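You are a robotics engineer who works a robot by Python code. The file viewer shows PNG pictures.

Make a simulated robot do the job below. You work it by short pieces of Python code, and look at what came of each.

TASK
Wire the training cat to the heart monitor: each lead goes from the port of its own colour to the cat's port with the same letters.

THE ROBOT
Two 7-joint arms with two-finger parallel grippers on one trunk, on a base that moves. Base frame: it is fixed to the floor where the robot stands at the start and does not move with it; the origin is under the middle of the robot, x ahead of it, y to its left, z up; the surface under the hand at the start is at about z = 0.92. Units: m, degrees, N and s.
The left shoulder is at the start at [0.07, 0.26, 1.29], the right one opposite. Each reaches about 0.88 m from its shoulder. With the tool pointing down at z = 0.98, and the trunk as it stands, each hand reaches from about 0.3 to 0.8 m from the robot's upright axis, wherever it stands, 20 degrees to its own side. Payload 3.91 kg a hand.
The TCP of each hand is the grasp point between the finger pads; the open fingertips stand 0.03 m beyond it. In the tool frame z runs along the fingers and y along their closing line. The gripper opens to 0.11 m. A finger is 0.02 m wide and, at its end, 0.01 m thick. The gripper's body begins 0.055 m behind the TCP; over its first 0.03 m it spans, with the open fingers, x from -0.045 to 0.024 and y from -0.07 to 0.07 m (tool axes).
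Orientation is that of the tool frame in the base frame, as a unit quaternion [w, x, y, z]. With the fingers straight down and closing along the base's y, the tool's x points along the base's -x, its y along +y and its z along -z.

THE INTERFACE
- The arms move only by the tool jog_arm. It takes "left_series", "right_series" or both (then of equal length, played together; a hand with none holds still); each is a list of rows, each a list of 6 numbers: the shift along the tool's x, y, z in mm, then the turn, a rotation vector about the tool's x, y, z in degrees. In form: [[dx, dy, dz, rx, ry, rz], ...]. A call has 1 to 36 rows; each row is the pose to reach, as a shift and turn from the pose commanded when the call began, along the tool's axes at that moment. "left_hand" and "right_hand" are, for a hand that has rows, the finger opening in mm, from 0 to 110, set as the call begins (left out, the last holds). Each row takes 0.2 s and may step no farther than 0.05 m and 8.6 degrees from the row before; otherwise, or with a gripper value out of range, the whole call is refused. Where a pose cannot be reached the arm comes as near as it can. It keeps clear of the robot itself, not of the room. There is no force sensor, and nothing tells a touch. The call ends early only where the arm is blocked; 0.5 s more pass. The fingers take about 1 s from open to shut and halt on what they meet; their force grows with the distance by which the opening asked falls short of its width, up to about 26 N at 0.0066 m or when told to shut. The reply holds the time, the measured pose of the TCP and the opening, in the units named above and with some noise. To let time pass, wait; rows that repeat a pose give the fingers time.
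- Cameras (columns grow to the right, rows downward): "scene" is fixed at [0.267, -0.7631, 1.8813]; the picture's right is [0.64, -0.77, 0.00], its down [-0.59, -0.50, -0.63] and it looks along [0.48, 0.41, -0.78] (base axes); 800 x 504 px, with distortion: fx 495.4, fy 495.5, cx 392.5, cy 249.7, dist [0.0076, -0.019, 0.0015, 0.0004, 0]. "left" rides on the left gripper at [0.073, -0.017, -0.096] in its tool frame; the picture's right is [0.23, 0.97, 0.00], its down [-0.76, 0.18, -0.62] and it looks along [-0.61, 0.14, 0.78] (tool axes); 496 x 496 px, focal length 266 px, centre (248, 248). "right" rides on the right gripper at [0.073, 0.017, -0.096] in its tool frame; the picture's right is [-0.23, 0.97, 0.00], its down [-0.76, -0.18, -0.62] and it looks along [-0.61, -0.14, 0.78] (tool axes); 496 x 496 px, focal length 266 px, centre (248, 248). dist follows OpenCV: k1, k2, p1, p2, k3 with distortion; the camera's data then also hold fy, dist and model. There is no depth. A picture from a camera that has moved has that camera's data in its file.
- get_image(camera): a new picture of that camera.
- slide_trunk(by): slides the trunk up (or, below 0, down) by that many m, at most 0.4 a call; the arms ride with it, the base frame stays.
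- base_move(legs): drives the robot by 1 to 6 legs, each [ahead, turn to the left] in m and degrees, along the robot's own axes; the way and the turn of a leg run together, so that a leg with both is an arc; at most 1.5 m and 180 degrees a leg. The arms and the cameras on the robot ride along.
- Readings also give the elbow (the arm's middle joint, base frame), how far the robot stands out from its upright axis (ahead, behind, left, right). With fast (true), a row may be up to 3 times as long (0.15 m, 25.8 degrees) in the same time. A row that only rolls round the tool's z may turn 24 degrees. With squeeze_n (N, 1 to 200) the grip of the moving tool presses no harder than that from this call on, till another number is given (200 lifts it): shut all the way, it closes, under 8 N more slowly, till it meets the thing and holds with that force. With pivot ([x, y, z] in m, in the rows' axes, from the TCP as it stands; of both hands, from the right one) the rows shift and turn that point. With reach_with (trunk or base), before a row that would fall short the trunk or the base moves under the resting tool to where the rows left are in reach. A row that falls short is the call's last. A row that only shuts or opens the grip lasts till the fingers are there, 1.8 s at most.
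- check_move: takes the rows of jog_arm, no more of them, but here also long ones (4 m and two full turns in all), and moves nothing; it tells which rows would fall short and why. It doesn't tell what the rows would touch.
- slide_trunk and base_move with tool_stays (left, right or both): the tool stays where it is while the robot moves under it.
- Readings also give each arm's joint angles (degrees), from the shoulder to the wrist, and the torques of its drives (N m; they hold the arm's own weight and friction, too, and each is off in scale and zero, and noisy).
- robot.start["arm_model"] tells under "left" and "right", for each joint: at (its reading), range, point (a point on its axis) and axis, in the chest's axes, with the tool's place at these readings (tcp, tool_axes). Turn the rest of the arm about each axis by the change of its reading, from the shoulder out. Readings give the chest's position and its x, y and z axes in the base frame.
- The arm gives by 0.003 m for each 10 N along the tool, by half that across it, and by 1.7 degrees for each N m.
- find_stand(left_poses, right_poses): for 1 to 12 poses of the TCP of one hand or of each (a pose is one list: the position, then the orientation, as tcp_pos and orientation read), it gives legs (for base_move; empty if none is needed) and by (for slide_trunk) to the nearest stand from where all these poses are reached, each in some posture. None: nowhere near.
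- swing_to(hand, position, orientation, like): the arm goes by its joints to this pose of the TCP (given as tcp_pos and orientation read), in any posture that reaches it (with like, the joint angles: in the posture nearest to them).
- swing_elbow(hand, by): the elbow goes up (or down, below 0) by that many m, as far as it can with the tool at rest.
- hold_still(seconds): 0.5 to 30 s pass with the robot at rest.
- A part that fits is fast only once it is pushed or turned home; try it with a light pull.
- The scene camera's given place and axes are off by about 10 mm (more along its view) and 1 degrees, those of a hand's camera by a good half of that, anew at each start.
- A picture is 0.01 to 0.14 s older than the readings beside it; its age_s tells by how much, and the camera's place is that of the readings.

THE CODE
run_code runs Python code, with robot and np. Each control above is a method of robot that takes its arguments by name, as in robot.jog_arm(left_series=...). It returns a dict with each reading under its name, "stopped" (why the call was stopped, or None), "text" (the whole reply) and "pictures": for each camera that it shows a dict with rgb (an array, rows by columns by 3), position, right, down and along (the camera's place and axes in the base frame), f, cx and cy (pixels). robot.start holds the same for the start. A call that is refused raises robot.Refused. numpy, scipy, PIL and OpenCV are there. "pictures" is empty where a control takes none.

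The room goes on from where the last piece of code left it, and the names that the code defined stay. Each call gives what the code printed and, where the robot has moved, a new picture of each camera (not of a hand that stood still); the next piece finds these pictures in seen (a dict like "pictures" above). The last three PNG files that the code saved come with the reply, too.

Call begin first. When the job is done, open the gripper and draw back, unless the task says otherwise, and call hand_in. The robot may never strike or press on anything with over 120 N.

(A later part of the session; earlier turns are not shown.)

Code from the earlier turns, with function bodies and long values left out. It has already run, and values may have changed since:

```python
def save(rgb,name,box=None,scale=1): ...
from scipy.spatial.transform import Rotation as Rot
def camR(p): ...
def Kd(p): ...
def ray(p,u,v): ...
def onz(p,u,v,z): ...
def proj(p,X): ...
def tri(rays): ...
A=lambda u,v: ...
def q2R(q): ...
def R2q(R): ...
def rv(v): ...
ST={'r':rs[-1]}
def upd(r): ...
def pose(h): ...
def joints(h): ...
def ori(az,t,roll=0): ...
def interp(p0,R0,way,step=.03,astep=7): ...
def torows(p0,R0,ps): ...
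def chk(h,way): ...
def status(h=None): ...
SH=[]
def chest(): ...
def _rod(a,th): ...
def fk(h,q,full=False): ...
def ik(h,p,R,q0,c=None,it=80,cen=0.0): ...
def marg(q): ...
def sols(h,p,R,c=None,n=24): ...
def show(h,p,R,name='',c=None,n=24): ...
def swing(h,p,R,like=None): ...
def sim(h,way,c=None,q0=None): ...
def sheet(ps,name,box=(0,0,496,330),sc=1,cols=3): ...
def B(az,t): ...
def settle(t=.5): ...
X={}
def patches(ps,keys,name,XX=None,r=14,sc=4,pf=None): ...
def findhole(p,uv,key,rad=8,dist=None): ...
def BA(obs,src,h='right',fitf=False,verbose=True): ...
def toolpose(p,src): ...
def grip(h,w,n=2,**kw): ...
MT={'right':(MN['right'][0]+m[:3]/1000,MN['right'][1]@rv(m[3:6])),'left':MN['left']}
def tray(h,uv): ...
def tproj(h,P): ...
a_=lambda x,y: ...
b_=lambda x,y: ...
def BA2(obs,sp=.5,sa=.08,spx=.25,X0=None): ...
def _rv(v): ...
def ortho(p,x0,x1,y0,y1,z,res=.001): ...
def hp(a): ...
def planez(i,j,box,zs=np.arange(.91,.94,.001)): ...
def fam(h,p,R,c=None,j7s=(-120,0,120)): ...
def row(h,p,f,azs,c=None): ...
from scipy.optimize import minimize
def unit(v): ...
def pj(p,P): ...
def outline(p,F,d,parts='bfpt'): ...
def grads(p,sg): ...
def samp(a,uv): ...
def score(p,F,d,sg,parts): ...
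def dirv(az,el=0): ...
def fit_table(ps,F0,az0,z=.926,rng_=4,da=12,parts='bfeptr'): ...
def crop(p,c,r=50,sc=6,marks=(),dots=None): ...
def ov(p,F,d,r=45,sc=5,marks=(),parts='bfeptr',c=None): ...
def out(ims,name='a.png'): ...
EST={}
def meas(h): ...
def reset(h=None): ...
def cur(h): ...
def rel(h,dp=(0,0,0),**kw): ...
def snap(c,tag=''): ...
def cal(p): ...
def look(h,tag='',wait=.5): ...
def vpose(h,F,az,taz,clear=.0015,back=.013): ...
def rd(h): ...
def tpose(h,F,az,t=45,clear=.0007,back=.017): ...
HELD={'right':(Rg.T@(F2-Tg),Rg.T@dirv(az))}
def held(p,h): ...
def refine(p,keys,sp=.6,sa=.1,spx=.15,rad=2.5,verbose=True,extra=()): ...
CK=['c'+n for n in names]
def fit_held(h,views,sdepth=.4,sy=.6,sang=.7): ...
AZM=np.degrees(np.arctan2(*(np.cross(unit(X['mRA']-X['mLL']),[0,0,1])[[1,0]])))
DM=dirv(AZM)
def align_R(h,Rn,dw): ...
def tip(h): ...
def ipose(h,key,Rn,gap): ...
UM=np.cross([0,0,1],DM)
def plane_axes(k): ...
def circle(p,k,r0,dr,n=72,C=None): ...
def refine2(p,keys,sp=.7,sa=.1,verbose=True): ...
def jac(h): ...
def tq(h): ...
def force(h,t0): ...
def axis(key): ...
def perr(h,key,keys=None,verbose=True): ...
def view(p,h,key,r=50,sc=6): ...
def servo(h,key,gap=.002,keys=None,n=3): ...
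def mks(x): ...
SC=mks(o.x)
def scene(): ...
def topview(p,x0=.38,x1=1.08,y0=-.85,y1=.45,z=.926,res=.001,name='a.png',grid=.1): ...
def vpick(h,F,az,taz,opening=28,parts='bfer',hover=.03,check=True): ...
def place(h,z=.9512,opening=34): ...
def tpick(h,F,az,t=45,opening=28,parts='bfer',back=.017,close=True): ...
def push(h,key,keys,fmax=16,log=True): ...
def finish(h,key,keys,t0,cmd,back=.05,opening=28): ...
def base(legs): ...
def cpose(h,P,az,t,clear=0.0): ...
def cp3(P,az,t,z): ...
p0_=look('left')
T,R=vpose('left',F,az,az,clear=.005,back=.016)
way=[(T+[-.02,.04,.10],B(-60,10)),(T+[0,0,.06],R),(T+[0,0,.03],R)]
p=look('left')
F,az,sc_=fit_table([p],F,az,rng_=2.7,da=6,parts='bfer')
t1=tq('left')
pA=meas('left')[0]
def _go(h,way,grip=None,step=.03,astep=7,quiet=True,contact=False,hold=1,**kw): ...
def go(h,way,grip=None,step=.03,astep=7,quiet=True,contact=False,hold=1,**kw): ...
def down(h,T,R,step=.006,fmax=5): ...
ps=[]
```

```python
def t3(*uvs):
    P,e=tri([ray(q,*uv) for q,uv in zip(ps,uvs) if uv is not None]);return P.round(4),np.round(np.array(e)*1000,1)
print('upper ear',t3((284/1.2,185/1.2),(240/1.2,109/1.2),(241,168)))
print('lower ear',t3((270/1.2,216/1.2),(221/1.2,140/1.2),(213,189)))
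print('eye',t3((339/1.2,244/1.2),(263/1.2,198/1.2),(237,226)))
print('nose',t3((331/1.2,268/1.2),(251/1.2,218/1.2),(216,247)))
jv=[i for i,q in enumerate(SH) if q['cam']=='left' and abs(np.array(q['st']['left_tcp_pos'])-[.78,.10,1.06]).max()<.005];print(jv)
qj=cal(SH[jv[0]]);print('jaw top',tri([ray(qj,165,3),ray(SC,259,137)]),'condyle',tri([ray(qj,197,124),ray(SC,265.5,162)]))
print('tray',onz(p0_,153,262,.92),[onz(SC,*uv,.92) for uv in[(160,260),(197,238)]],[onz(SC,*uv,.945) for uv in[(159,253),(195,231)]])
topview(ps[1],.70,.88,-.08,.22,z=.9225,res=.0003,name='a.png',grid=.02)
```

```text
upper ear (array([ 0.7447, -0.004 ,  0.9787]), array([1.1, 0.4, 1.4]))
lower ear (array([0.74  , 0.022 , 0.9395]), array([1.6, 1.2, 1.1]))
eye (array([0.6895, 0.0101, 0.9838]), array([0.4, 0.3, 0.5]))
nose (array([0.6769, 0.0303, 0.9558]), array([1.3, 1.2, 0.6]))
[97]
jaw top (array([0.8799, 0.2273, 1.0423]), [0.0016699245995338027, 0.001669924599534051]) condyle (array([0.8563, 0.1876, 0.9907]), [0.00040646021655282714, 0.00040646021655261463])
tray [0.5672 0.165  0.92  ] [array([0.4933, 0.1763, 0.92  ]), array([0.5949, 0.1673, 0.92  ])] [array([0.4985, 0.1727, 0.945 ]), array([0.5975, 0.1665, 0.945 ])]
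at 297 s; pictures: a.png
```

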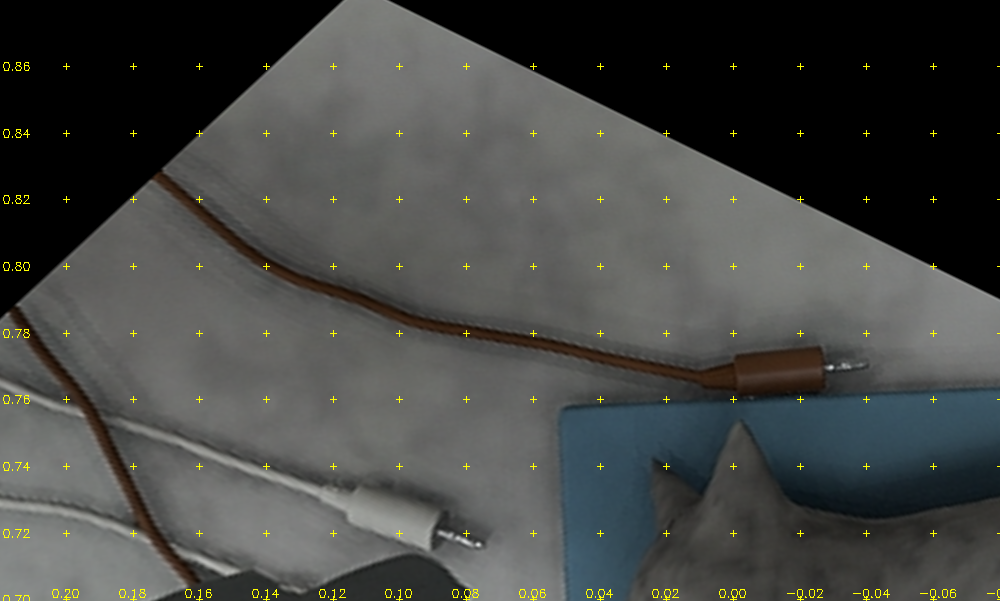

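```python
o_,r_=ray(SC,243,47);print('upper cabinet corner if front x is',[(x,(o_+r_*(x-o_[0])/r_[0]).round(2)) for x in(.68,.74,.8)])
o_,r_=ray(SC,318,139);print('monitor top left',o_+r_*(.853-o_[0])/r_[0])
def box(c,hs,yaw=0): return('b',np.array(c,float),np.array(hs,float),_rv([0,0,yaw]))
def cap(a,b,r): return('c',np.array(a,float),np.array(b,float),r)
OB={'monitor':box(X['mV']+DM*.078+[0,0,.03],[.078,.136,.135],AZM),'handle':box(X['mV']+DM*.078+[0,0,.185],[.012,.07,.025],AZM),
 'head':cap([.70,.0,.955],[.705,-.02,.955],.034),'ear':cap([.72,-.004,.972],[.745,-.004,.979],.008),'body':cap([.705,-.06,.96],[.715,-.235,.96],.043),
 'flegs':box([.62,-.055,.94],[.065,.045,.025]),'hlegs':box([.63,-.25,.94],[.06,.055,.028]),'tail':cap([.73,-.29,.945],[.67,-.34,.935],.015),'mat':box([.64,-.16,.921],[.125,.21,.003],2.3),
 'jawbase':box([.885,.39,.927],[.052,.205,.008],AZM),'jaw':box([.89,.385,.965],[.03,.207,.04],AZM),'jawup':box([.88,.235,1.0],[.012,.04,.05],AZM),'tray':box([.555,.30,.94],[.055,.135,.025],AZM),
 'wall':box([1.2,0,1.2],[.13,2,1],AZM),'upper':box([.92,.5,1.75],[.2,.5,.38],AZM),'counter':box([.76,.3,.46],[.31,1.08,.46],AZM)}
for k in CK:OB[k]=box(X[k]+[-.008,0,-.017],[.022,.018,.017],2.3)
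def plugged(k):OB['p'+k]=cap(X[k],X[k]-axis(k)*.04,.007)
plugged('mRL');plugged('cRL')
def sdf(o,P):
    if o[0]=='b':
        q=abs((P-o[1])@o[3])-o[2];return np.linalg.norm(np.maximum(q,0),axis=1)+np.minimum(q.max(1),0)
    a,b,r=o[1:];t=np.clip((P-a)@(b-a)/((b-a)@(b-a)),0,1);return np.linalg.norm(P-a-t[:,None]*(b-a),axis=1)-r
def gridp(xs,ys,zs): return np.array(np.meshgrid(xs,ys,zs)).reshape(3,-1).T
def hand_pts(h,w):
    w=w/2000;L=np.linspace;sy=1 if h=='right' else -1
    fing=np.vstack([gridp([-.01,0,.01],[s*w,s*(w+t)],[z]) for s in(-1,1) for z,t in[(.03,.009),(.02,.011),(.01,.015),(0,.016),(-.015,.018),(-.03,.02),(-.05,.024)]])
    body=np.vstack([gridp(L(-.045,.024,6),L(-.07,.07,11),[-.055,-.07,-.085]),gridp(L(-.05,.05,6),L(-.055,.055,7),[-.11,-.135])])
    t,Rm=MT[h];cam=t+gridp([-.022,0,.022],[-.022,0,.022],[-.028,.002])@Rm.T
    return {'finger':fing,'body':body,'cam':cam}
def clearance(h,way,w=30,top=4,start=None):
    p0,R0=start or cur(h);q=joints(h);cp,cR=chest();hp_=hand_pts(h,w);res={}
    for p,R in interp(p0,R0,way,.012,6):
        q,e=ik(h,p,R,q,it=20,cen=5);J=cp+fk(h,q,True)[2]@cR.T
        parts={k:(p+v@R.T,0) for k,v in hp_.items()};parts['wrist']=(np.array([J[5],J[6],J[4]]),.058);parts['arm']=(np.linspace(J[3],J[4],6),.06)
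        for k,(P,r) in parts.items():
            for n,o in OB.items():
                if k=='finger' and n=='counter':continue
                d=sdf(o,P).min()-r
                if d<res.get((k,n),9):res[(k,n)]=d
    l=sorted(res.items(),key=lambda x:x[1])[:top];print('clear mm:',', '.join('%s-%s %.0f'%(*k,d*1000) for k,d in l),'| q',q.round(0));return l[0][1]
T,R=cpose('left',[.7785,.066],-77,10,clear=-.0002)
way=[([.74,.07,1.08],B(-60,20)),(T+[0,0,.06],R),(T+[0,0,.025],R)]
clearance('left',way+[(T,R)],16)
way2=[cp3([.783,.075],-72,10,.015),cp3([.785,.12],-45,10,.015),cp3([.785,.12],-42,10,.003)]
clearance('left',way2,3,start=(T,R))
for F,az in[([.85,.05,.926],-42),([.84,.04,.926],-55),([.85,.06,.926],-25)]:
    T_,R_=tpose('left',np.array(F),az);clearance('left',[(T_,R_)],28,start=(T_+[0,0,.05],R_))
```

```text
upper cabinet corner if front x is [(0.68, array([ 0.68, -0.12,  1.49])), (0.74, array([ 0.74, -0.02,  1.44])), (0.8, array([0.8 , 0.07, 1.38]))]
monitor top left [ 0.853  -0.0524  1.1874]
clear mm: arm-upper -20, wrist-upper -18, finger-mat 8, body-head 31 | q [  91.   34. -118.   66.  -55.   15. -108.]
clear mm: body-jaw 16, finger-mat 18, arm-upper 37, cam-monitor 38 | q [  90.   41. -113.   71.  -58.    6.  -78.]
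clear mm: body-jaw 24, body-jawbase 28, body-mat 34, body-head 36 | q [  78.   52. -107.   82.  -17.  -10.  -85.]
clear mm: body-jaw 15, body-jawbase 32, body-counter 36, wrist-jaw 36 | q [  78.   51. -108.   77.  -17.    3.  -96.]
clear mm: body-head 15, body-ear 25, body-mat 32, body-counter 36 | q [  78.   50. -108.   88.  -21.  -29.  -69.]
at 297 s; pictures: none, as the robot has not moved
```

```python
way=[([.42,-.55,1.2],B(25,65)),([.48,-.48,1.28],B(40,102))];print(sim('right',way),chk('right',way))
go('right',way,quiet=False);pr=look('right');save(pr['rgb'],'a.png',(0,0,496,300),2.5)
print(pj(pr,[ray(SC,243,47)[0]+ray(SC,243,47)[1]*t for t in(.8,.9,1.0,1.1,1.2)]))
```

```text
(array([ 77.,  70., -91., 110.,  20.,  23., -94.]), 25, np.float64(0.0)) every row is in reach
right err mm [ 0.1 -0.3  0.8] deg [-0.07 -0.15  0.13] q [ 80.9  69.4 -96.3 109.9  22.6  23.4 -93.7] w 0.0596
[[125.3247  -3.9019]
 [144.0805  52.9726]
 [156.1997  89.7224]
 [164.6753 115.4234]
 [170.9356 134.4071]]
at 301 s; pictures: scene, right, a.png
```

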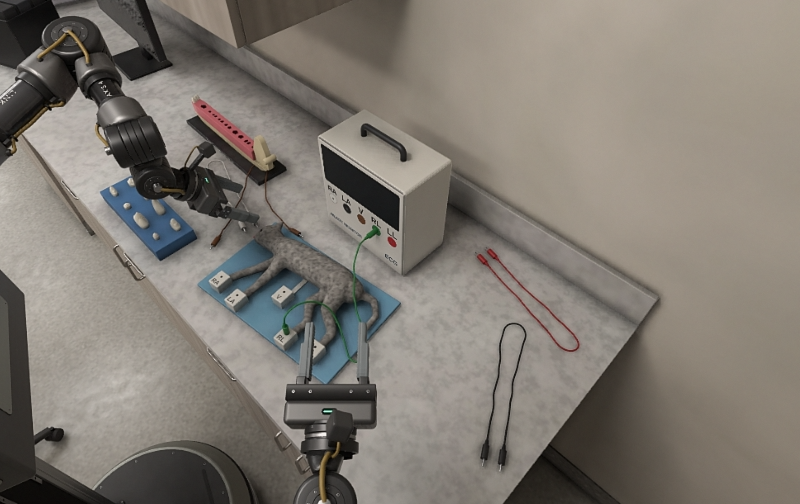

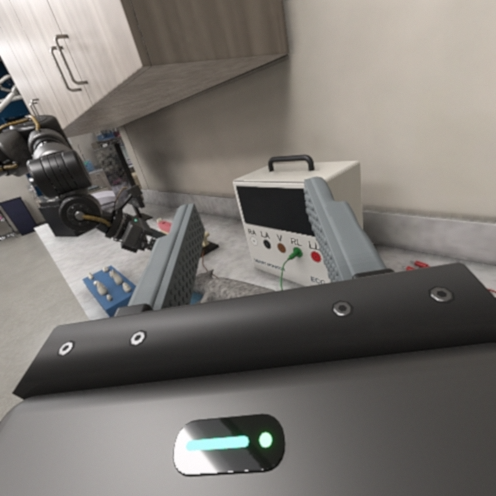

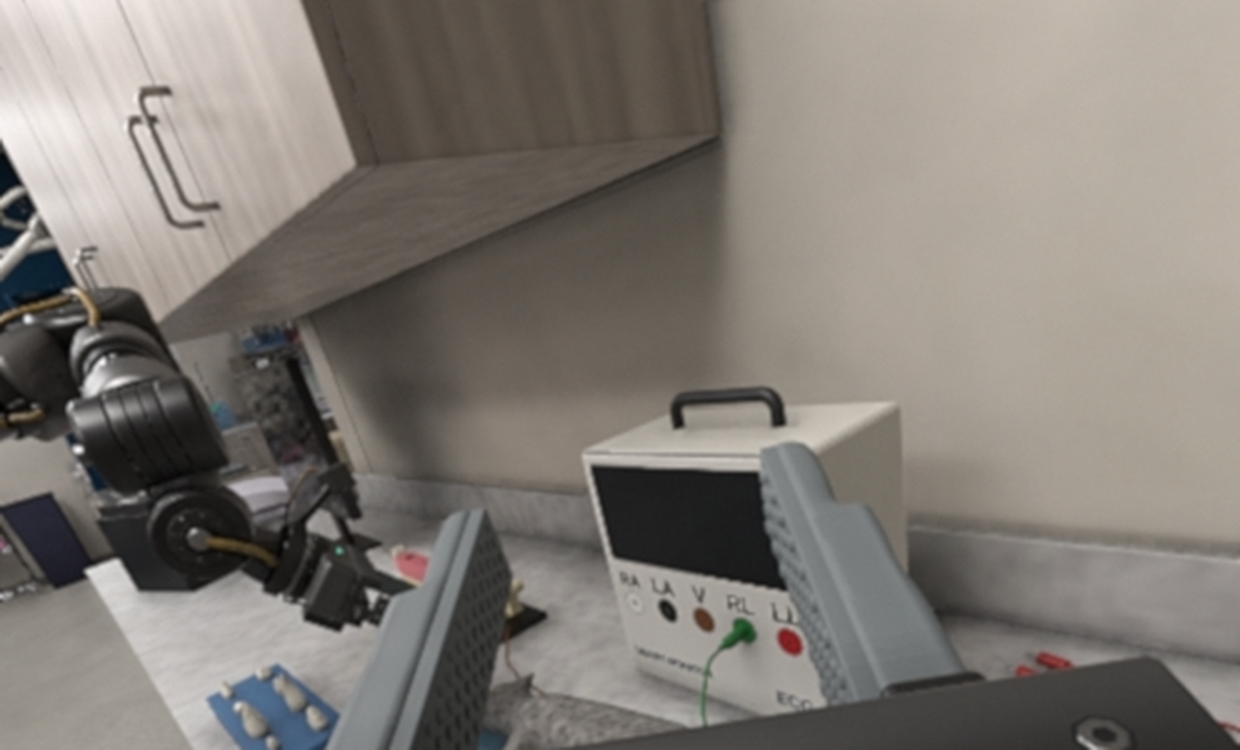

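```python
Pc,e=tri([ray(pr,142.5,66),ray(SC,237,47)]);print(Pc,e,tri([ray(pr,151,66),ray(SC,244,46)]),onz(pr,287,54,Pc[2]))
OB['upper']=box(Pc+DM*.2+UM*.6+[0,0,.35],[.2,.6,.35],AZM);OB['uphandle']=box(Pc+DM*-.015+UM*.35+[0,0,.12],[.02,.12,.09],AZM)
go('right',[([.42,-.55,1.2],B(25,65)),([.42,-.56,1.15],B(10,35))])
T,R=cpose('left',[.7785,.066],-77,10,clear=-.0002)
way=[([.72,.07,1.06],B(-55,25)),(T+[0,0,.06],R),(T+[0,0,.025],R)]
clearance('left',way+[(T,R)],16)
way2=[cp3([.783,.075],-72,10,.015),cp3([.782,.115],-50,10,.015),cp3([.782,.115],-48,10,.003)]
clearance('left',way2,3,start=(T,R))
```

```text
[ 0.7168 -0.0434  1.4517] [0.0002991177625278287, 0.00029911776252771355] (array([ 0.7299, -0.0472,  1.4497]), [0.001296168427326966, 0.0012961684273268765]) [ 1.1527 -0.0613  1.4517]
clear mm: finger-mat 8, body-head 31, cam-monitor 35, finger-head 41 | q [  91.   34. -118.   66.  -56.   15. -109.]
clear mm: finger-mat 18, body-jaw 21, cam-monitor 38, body-head 39 | q [  91.   41. -114.   71.  -58.    7.  -83.]
at 304 s; pictures: scene, right
```

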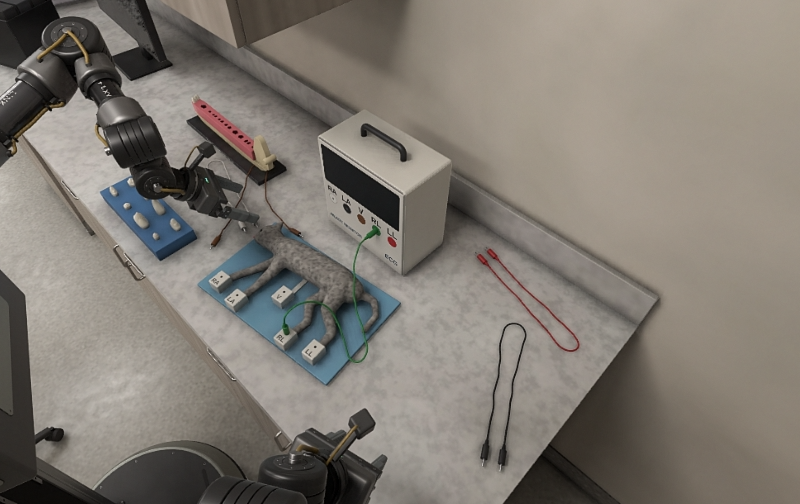

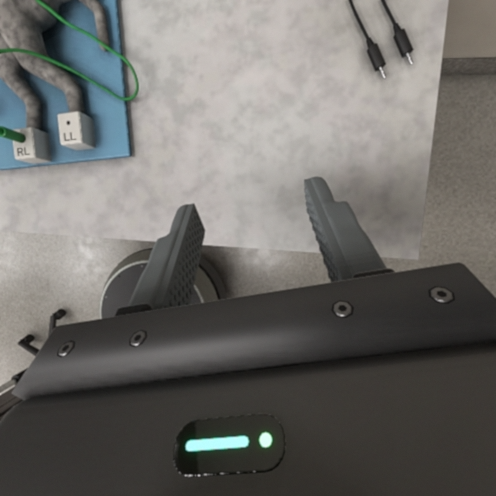

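```python
go('left',way,grip=16,step=.02,quiet=False)
p=look('left');ims=[crop(p,np.array([255,200]),100,2.2,marks=[(pj(p,[.7785,.066,.9215])[0],(255,255,0))])]
if down('left',T,R,step=.005):
    w=grip('left',0,6);print(w)
    way2=[cp3([.783,.08],-72,10,.04),cp3([.782,.115],-46,10,.045),cp3([.782,.115],-46,10,.012)]
    go('left',way2,step=.01,quiet=False);p=look('left');ims.append(crop(p,np.array([255,150]),147,1.5)[:440,:440]);print(ST['r']['left_gripper_width'])
out(ims)
```

```text
left err mm [-0.9  0.1 -0.4] deg [ 0.01  0.08 -0.04] q [  94.9   34.3 -120.9   68.6  -55.1   16.8 -106.2] w 0.0158
0.0025
left err mm [-0.7  1.4 -0.6] deg [-0.02  0.17 -0.17] q [  91.6   41.  -114.9   71.7  -57.7    7.1  -80.8] w 0.0025
0.0025
at 316 s; pictures: scene, left, a.png
```

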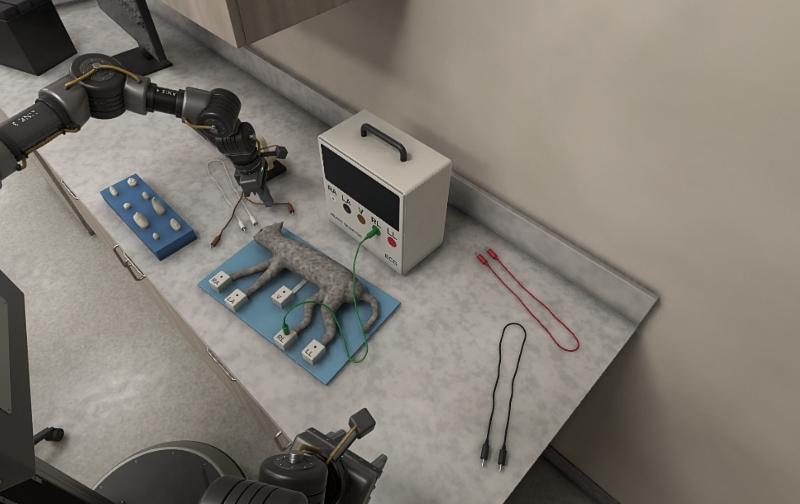

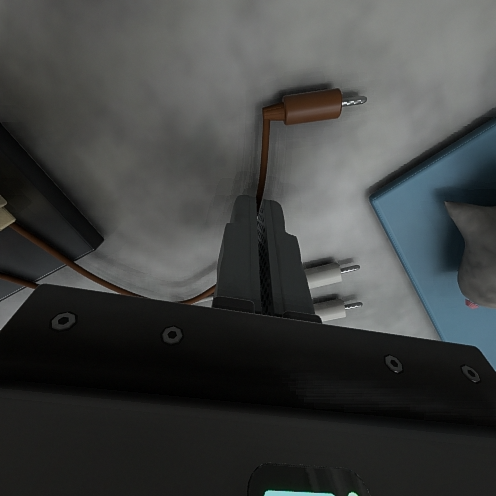

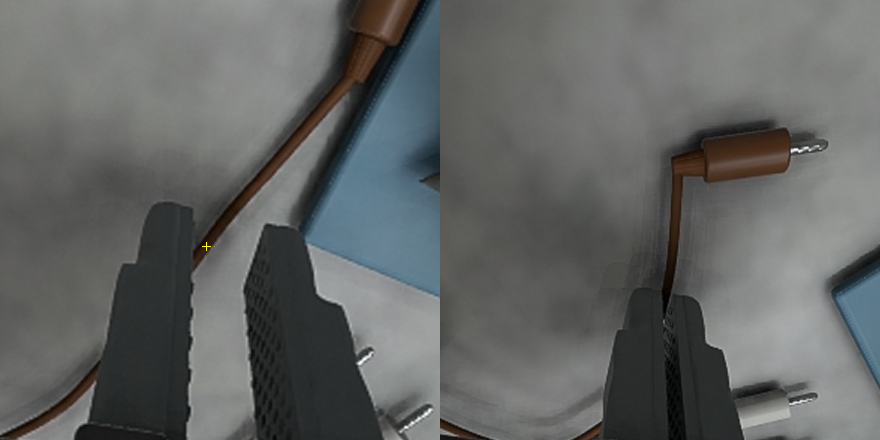

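```python
go('left',[cp3([.785,.118],-60,10,.008),cp3([.785,.118],-60,10,.002)],step=.004,contact=True);settle(1);grip('left',6,4);grip('left',20,4)
go('left',[cp3([.785,.115],-55,15,.05),cp3([.78,.09],-45,28,.07)],grip=60,step=.015);settle(2);p=look('left')
topview(p,.72,.92,-.06,.2,res=.0004,name='a.png',grid=.02)
```

```text
at 326 s; pictures: scene, left, a.png
```

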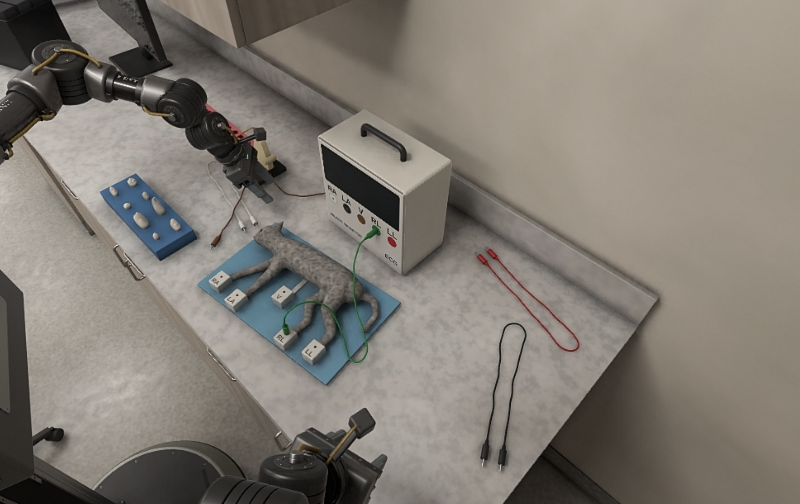

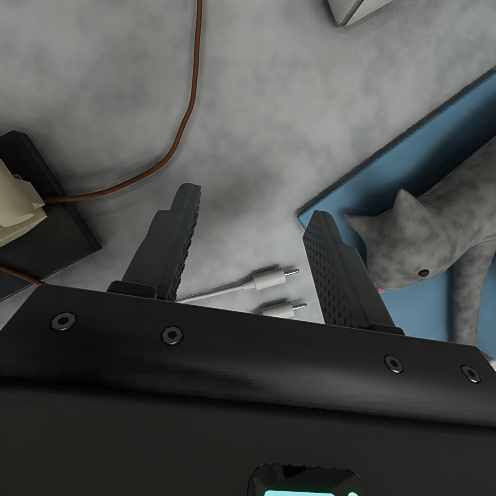

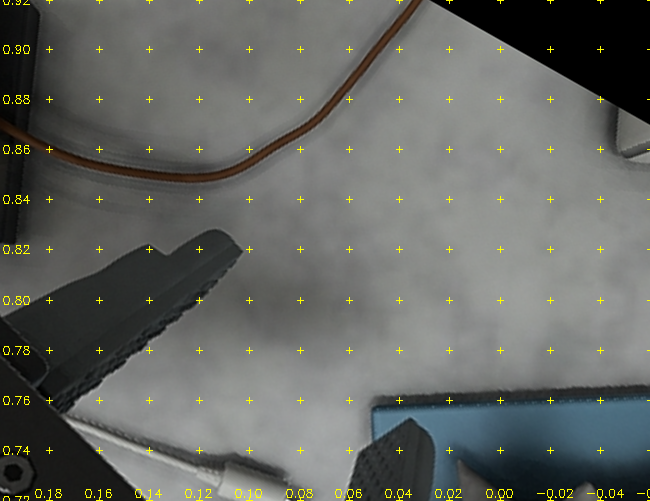

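```python
way=[([.83,.07,1.05],B(-30,52))];clearance('left',way,60)
go('left',way,step=.02);p=look('left');topview(p,.84,1.06,-.08,.16,res=.0004,name='a.png',grid=.02)
```

```text
clear mm: finger-ear 56, finger-head 61, body-jaw 62, body-jawup 64 | q [  84.   56. -102.   96.  -24.  -27.  -74.]
at 328 s; pictures: scene, left, a.png
```

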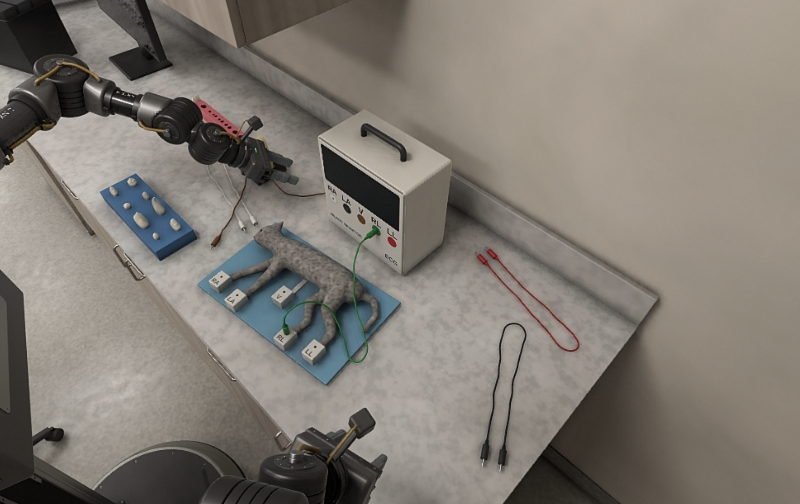

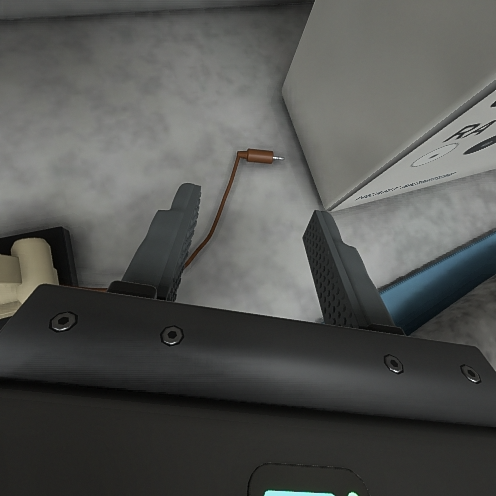

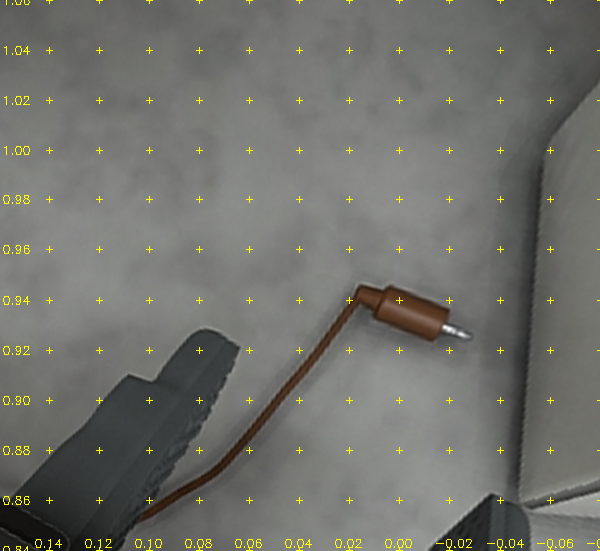

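```python
print('cat V right');row('right',[.613,-.1515,.976],lambda a:ori(a,45),[-20,-10,0,10,20])
print('handover right');row('right',[.60,-.08,1.10],lambda a:ori(a,45),[-10,0,20,40])
print('mon V right');row('right',[.826,-.177,1.025],lambda a:B(a,45),[-4])
print('handover left');row('left',[.60,-.01,1.12],lambda a:B(a,45),[-100,-80,-60])
show('left',[.63,.12,.94],B(-160,45))
T,R=cpose('left',[.8935,.0535],-42,45,clear=-.0002);clearance('left',[(T+[0,0,.05],R),(T,R)],20,top=6);print(chk('left',[(T+[0,0,.05],R),(T,R)]))
```

```text
cat V right
   az -20 (array([ 44.,  -4., -64.,  92., -26., -94.,  89.]), 19, array([ 0.4 , -0.23,  1.06]))
   az -10 (array([ 42.,  -2., -59.,  94., -38., -87.,  88.]), 21, array([ 0.39, -0.24,  1.05]))
   az 0 (array([ 66.,   1., -82.,  93., -66., -63., 136.]), 18, array([ 0.47, -0.26,  1.17]))
   az 10 (array([ 68.,   7., -86.,  96., -53., -55., 121.]), 30, array([ 0.48, -0.29,  1.18]))
   az 20 (array([ 70.,  10., -89.,  97., -44., -45., 109.]), 33, array([ 0.48, -0.32,  1.19]))
handover right
   az -10 (array([ 107.,  -22., -107.,   93.,  -76.,  -29., -165.]), 1, array([ 0.45, -0.11,  1.41]))
   az 0 (array([ 119.,  -22., -120.,  100.,  -53.,  -25., -169.]), 1, array([ 0.43, -0.12,  1.47]))
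   az 20 (array([ 96.,  -3., -96., 102., -59., -35., 146.]), 20, array([ 0.5 , -0.23,  1.35]))
   az 40 (array([ 92.,   5., -95., 101., -46., -22., 116.]), 28, array([ 0.51, -0.29,  1.33]))
mon V right
   az -4 (array([  69.,  -21.,  -51.,   27.,  -22.,  -46., -121.]), 2, array([ 0.45, -0.12,  1.21]))
handover left
   az -100 (array([  97.,   61.,  -98.,  117.,  -44.,   17., -105.]), 27, array([0.33, 0.55, 1.34]))
   az -80 (array([ 96.,  64., -96., 128., -43.,  -3., -85.]), 16, array([0.32, 0.56, 1.33]))
   az -60 (array([ 102.,   59., -103.,  137.,  -47.,  -25.,  -59.]), 7, array([0.34, 0.55, 1.36]))
left  [0.63, 0.12, 0.94]
     [  86.   33. -130.   60.  -71.   59.  153.] m 13 el [0.59 0.24 1.27]
clear mm: body-jaw 3, wrist-jaw 16, body-jawup 20, wrist-jawup 29, body-jawbase 30, body-counter 35 | q [  74.   44. -100.   64.  -21.   -1.  -90.]
every row is in reach
at 328 s; pictures: scene
```

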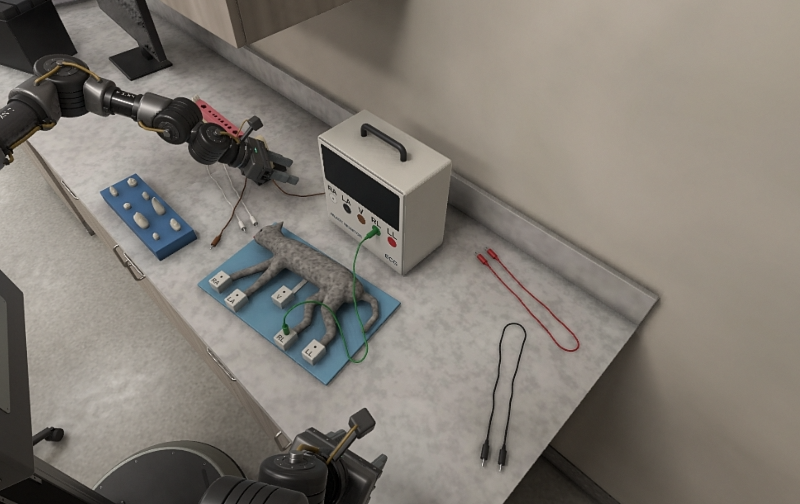

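```python
def pinch(h,P,az,t,opening=24,clear=-.0002):
    T,R=cpose(h,P,az,t,clear=clear)
    if clearance(h,[(T+[0,0,.06],R),(T,R)],opening)<.006: raise RuntimeError('too tight')
    go(h,[(T+[0,0,.06],R),(T+[0,0,.02],R)],grip=opening,step=.02)
    p=look(h);im=crop(p,np.array([250,200]),100,2.2,marks=[(pj(p,[P[0],P[1],.9215])[0],(255,255,0))])
    down(h,T,R,step=.005,fmax=6);w=grip(h,0,6);print('pinch width',w);return im,w
im,w=pinch('left',[.8945,.0555],-18,45)
ims=[im]
if w>.001:
    way=[cp3([.88,.055],-18,45,.03),cp3([.83,.04],-25,45,.07),cp3([.77,.01],-35,45,.14)]
    clearance('left',way,3);go('left',way,step=.012,quiet=False);p=look('left');print(ST['r']['left_gripper_width']);ims.append(crop(p,np.array([250,200]),100,2.2))
out(ims)
```

```text
clear mm: body-ear 29, body-jaw 34, body-counter 35, body-head 44 | q [ 74.  42. -99.  71. -27. -27. -69.]
pinch width 0.0015
clear mm: body-ear 22, body-jaw 36, body-head 37, body-counter 45 | q [ 89.  53. -95. 108. -47. -30. -59.]
left err mm [-0.5  0.   0. ] deg [ 0.02 -0.16 -0.12] q [  93.1   52.5 -101.5  108.2  -43.9  -29.4  -58.1] w 0.0013
0.0013
at 341 s; pictures: scene, left, a.png
```

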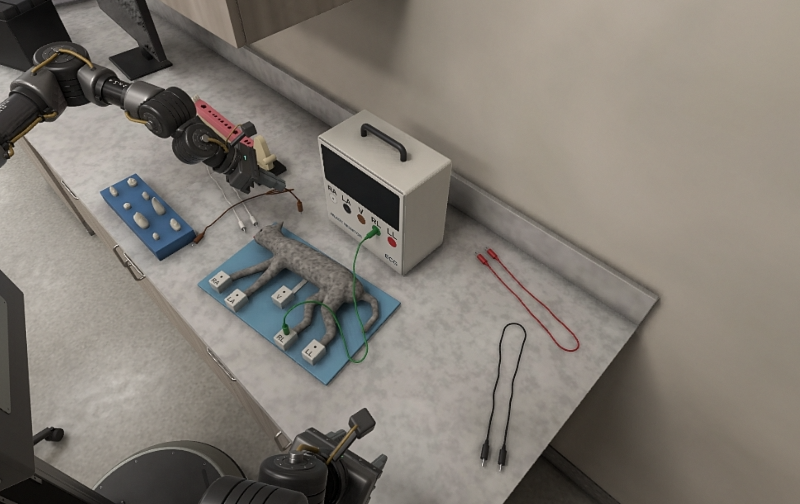

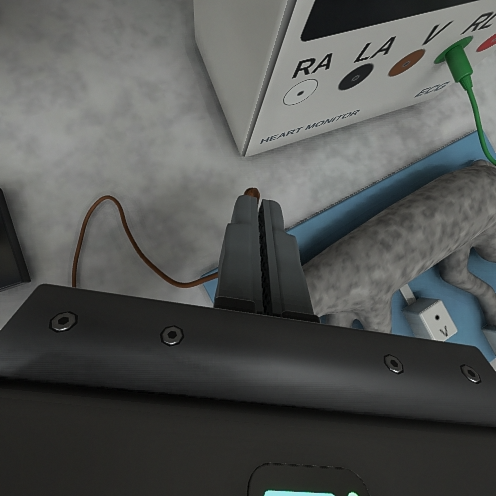

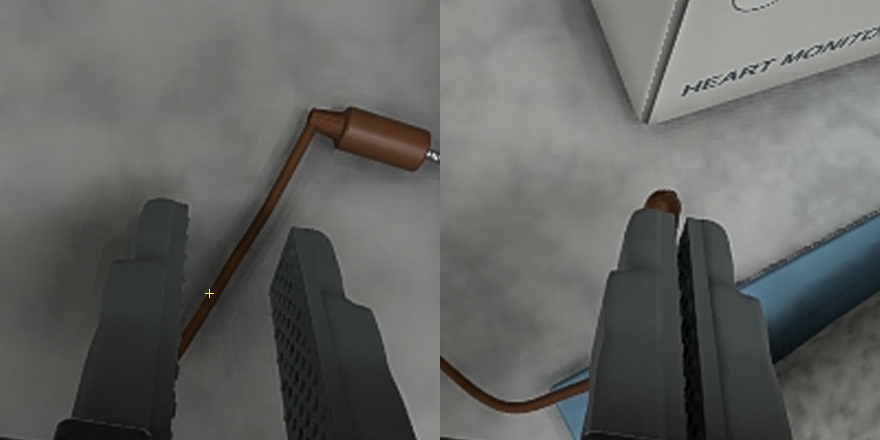

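```python
wayr=[([.44,-.48,1.15],B(20,40)@rv([0,0,60])),([.46,-.38,1.14],B(30,45)@rv([0,0,120])),([.48,-.28,1.13],ori(40,45)),([.50,-.21,1.12],ori(35,45))]
print(sim('right',wayr));clearance('right',wayr,50)
go('right',wayr,grip=50,quiet=False)
way=[cp3([.70,-.02],-55,45,.20),cp3([.63,-.06],-70,45,.22)]
clearance('left',way,3);go('left',way,step=.012,quiet=False);print(ST['r']['left_gripper_width'])
settle(4);pr=look('right');pl=look('left',wait=0);save(pr['rgb'],'a.png',(100,60,400,320),3.5)
```

```text
(array([ 96.,  26., -99., 126., -46., -28., 124.]), 15, np.float64(0.0))
clear mm: finger-pcRL 88, finger-hlegs 130, finger-cRL 133, finger-cLL 141 | q [ 96.  26. -98. 126. -46. -28. 124.]
right err mm [ 0.5  0.4 -2.5] deg [0.13 0.07 0.06] q [ 94.9  25.9 -97.5 125.4 -46.7 -27.9 123.1] w 0.0499
clear mm: finger-ear 81, finger-body 89, finger-monitor 90, finger-head 90 | q [102.  53. -97. 124. -46. -10. -69.]
left err mm [0.4 0.4 0.2] deg [0.06 0.32 0.14] q [102.2  53.2 -97.5 124.1 -46.3 -10.2 -68.3] w 0.0012
0.0012
at 356 s; pictures: scene, right, left, a.png
```

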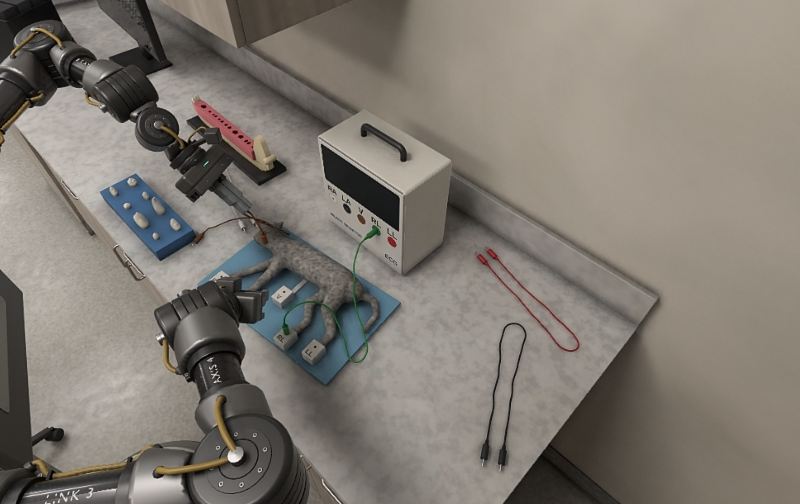

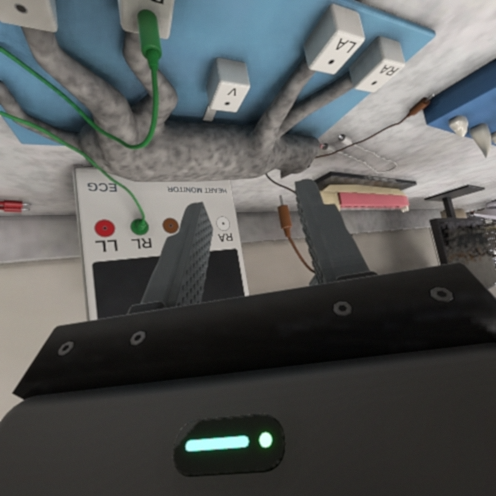

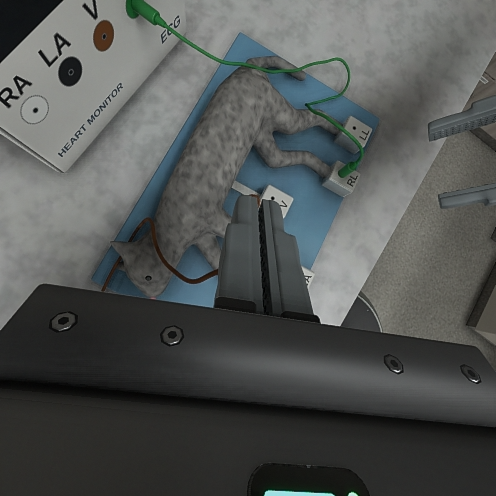

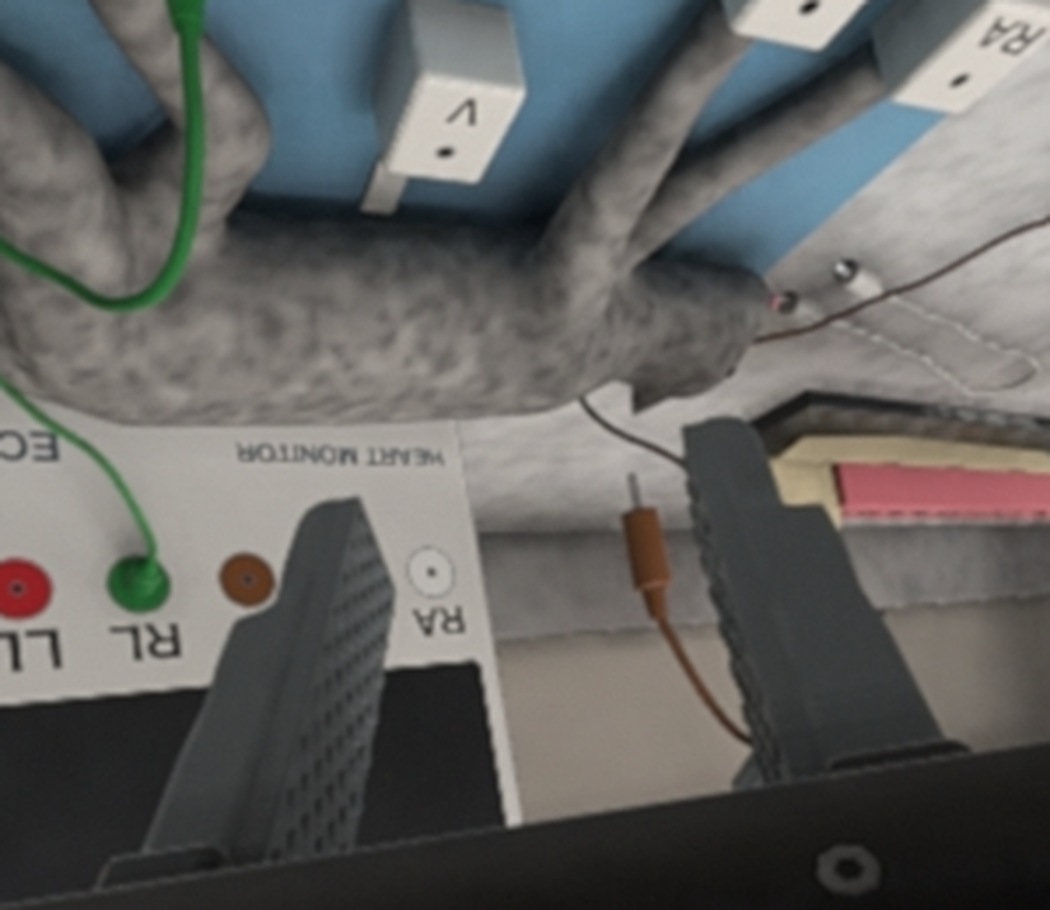

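```python
Fh,e=tri([ray(pr,100+638/3.5-.5,60+510/3.5-.5),ray(SC,265,241)]);print(Fh,e)
def fit_free(ps,F0,d0,parts='bfer',sang=4,rng_=3):
    a=unit(np.cross(d0,[.3,.9,.1]));b=np.cross(d0,a)
    def mk(x):
        d=unit(d0+np.radians(x[3])*a+np.radians(x[4])*b);return F0-d0*.012+x[:3]/1000+d*.012,d
    f=lambda x,sg:-sum(score(p,*mk(x),sg,parts) for p in ps)+.01*((x[3]/sang)**2+(x[4]/sang)**2)
    g=[np.array([i,j,k,0,0.]) for i in np.arange(-rng_,rng_+.1,1.5) for j in np.arange(-rng_,rng_+.1,1.5) for k in np.arange(-rng_,rng_+.1,1.5)]
    g.sort(key=lambda x:f(x,1.2));best=None
    for x in g[:3]:
        o=minimize(f,x,args=(.8,),method='Nelder-Mead',options=dict(initial_simplex=x+np.vstack([np.zeros(5),np.diag([.7,.7,.7,3,3])]),xatol=.02,fatol=1e-4,maxiter=1500))
        if best is None or o.fun<best.fun:best=o
    return mk(best.x)
def handgap(Tr,Rr,wr,Tl,Rl,wl):
    a=hand_pts('right',wr);b=hand_pts('left',wl);from scipy.spatial.distance import cdist
    a['wrist']=b['wrist']=gridp([-.055,0,.055],[-.055,0,.055],[-.16,-.2])
    return sorted([(round(cdist(Tr+a[i]@Rr.T,Tl+b[j]@Rl.T).min()*1000),i,j) for i in a for j in b])[:3]
HN=(np.array([.0066,0,.0378]),unit([1,0,1]))   # usual seat of a plug in the hand
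def gpose(h,F,d,az):
    Rn=ori(az,45);a=Rn@HN[1];ax=np.cross(a,d);R=Rot.from_rotvec(ax).as_matrix()@Rn;return F-R@(HN[0]+[-.0015,0,-.0015]*np.array([1,0,1])*.5),R
for az in(35,45,55):
    T,R=gpose('right',Fh,np.array([0,0,-1.]),az);print(az,handgap(T,R,34,*cur('left'),2),sim('right',[(T,R)]))
ps=[]
for az in(15,65):
    T,R=gpose('right',Fh,np.array([0,0,-1.]),az);T=T-dirv(az)*.055+[0,0,.0]
    print(handgap(T,R,70,*cur('left'),2));clearance('right',[(T,R)],70)
    if az==65:go('right',(gpose('right',Fh,np.array([0,0,-1.]),40)[0]-dirv(40)*.06,ori(40,45)),grip=70,step=.02)
    go('right',(T,R),grip=70,step=.02);ps.append(look('right'))
out([ov(q,Fh,np.array([0,0,-1.]),r=60,sc=5) for q in ps]);print([np.round(pj(q,Fh+[0,0,.008])[0]) for q in ps])
```

```text
[ 0.6392 -0.088   1.0589] [0.00031878055247149456, 0.0003187805524716629]
35 [(24, 'body', 'finger'), (37, 'body', 'body'), (41, 'finger', 'finger')] (array([ 90.,   4., -97.,  93., -43., -23., 114.]), 23, np.float64(0.0))
45 [(29, 'body', 'finger'), (45, 'finger', 'finger'), (48, 'body', 'body')] (array([ 89.,   6., -97.,  90., -39., -13., 102.]), 24, np.float64(0.0))
55 [(32, 'body', 'finger'), (49, 'finger', 'finger'), (58, 'body', 'body')] (array([ 89.,   6., -97.,  86., -38.,  -2.,  92.]), 24, np.float64(0.0))
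[(36, 'body', 'body'), (62, 'body', 'finger'), (71, 'finger', 'body')]
clear mm: finger-pcRL 80, finger-flegs 96, finger-cV 103, finger-hlegs 103 | q [  95.   -2. -101.  107.  -61.  -41.  156.]
[(89, 'body', 'finger'), (91, 'finger', 'finger'), (107, 'body', 'body')]
clear mm: finger-body 74, cam-pcRL 83, finger-flegs 96, finger-hlegs 98 | q [  91.   13. -100.   87.  -36.   10.   82.]
[array([260., 222.]), array([261., 223.])]
at 364 s; pictures: scene, right, a.png
```

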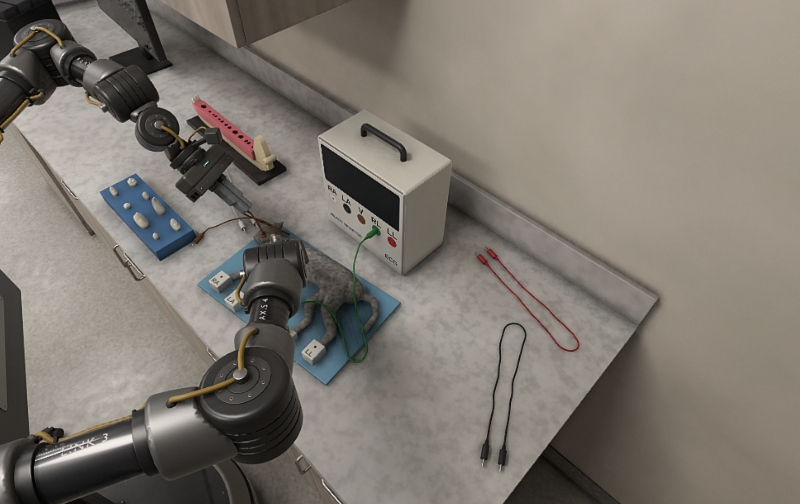

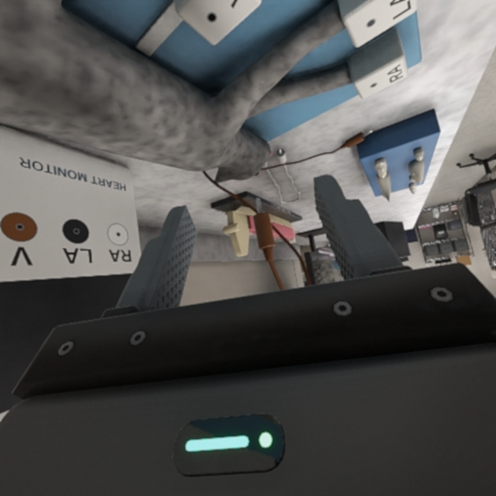

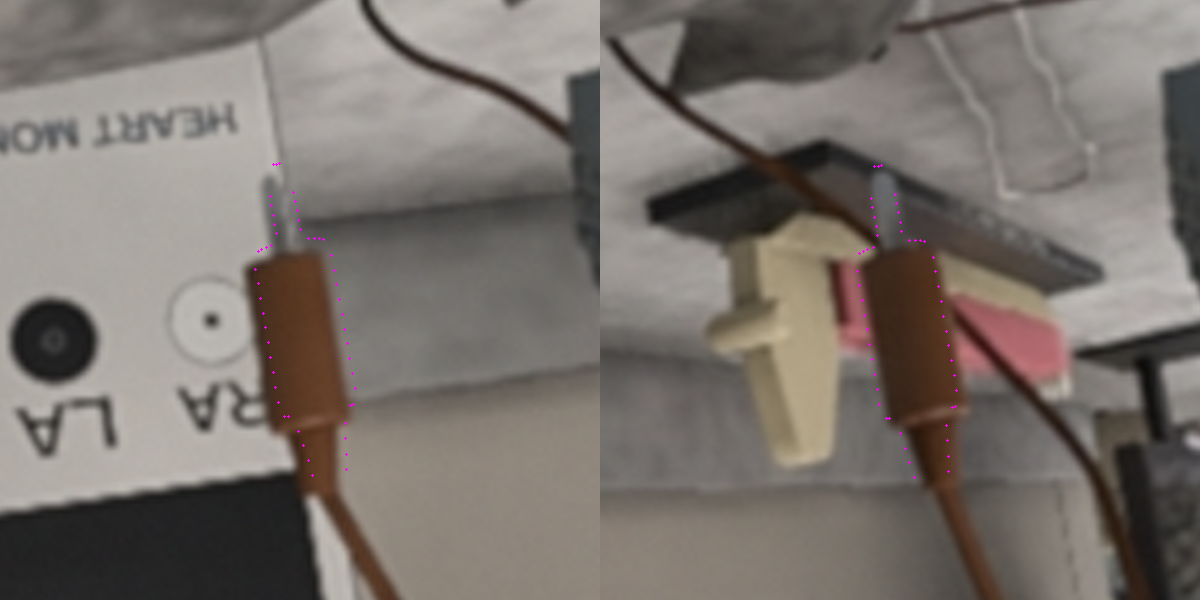

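```python
DN=np.array([0,0,-1.])
Fh,dh=fit_free(ps,Fh,DN,sang=1.5);print(Fh,dh)
def gpose(h,F,d,az):
    Rn=ori(az,45);a=Rn@HN[1];ax=np.cross(a,d);R=Rot.from_rotvec(ax).as_matrix()@Rn;return F-R@(HN[0]+.002*unit([1,0,-1])),R
T,R=gpose('right',Fh,DN,45);print(handgap(T,R,34,*cur('left'),2))
go('right',[(T-dirv(45)*.045,R),(T-dirv(45)*.015,R),(T,R)],grip=34,step=.012,quiet=False)
p=look('right');ims=[ov(p,Fh,dh,r=50,sc=4)]
HELD['right']=(p['R'].T@(Fh-p['T']),p['R'].T@dh);print(HELD['right'])
grip('right',16,4);w=grip('right',0,6);print(w);p=look('right');ims.append(ov(p,*held(p,'right'),r=50,sc=4))
if .010<w<.013:
    grip('left',30,4);Tl,Rl=cur('left');go('left',(Tl-Rl[:,2]*.05+[0,0,.01],Rl),step=.015)
    p=look('right');ims.append(ov(p,*held(p,'right'),r=50,sc=4))
out(ims)
```

```text
[ 0.6376 -0.0901  1.0611] [ 0.0379  0.0019 -0.9993]
[(30, 'body', 'finger'), (43, 'finger', 'finger'), (46, 'body', 'body')]
right err mm [-0.7  1.  -0.7] deg [-0.07  0.05  0.05] q [ 89.2   5.6 -97.5  90.5 -38.8 -13.2 102.2] w 0.0339
(array([ 0.0081, -0.0004,  0.0361]), array([ 0.6867, -0.025 ,  0.7265]))
0.0117
at 374 s; pictures: scene, right, left, a.png
```

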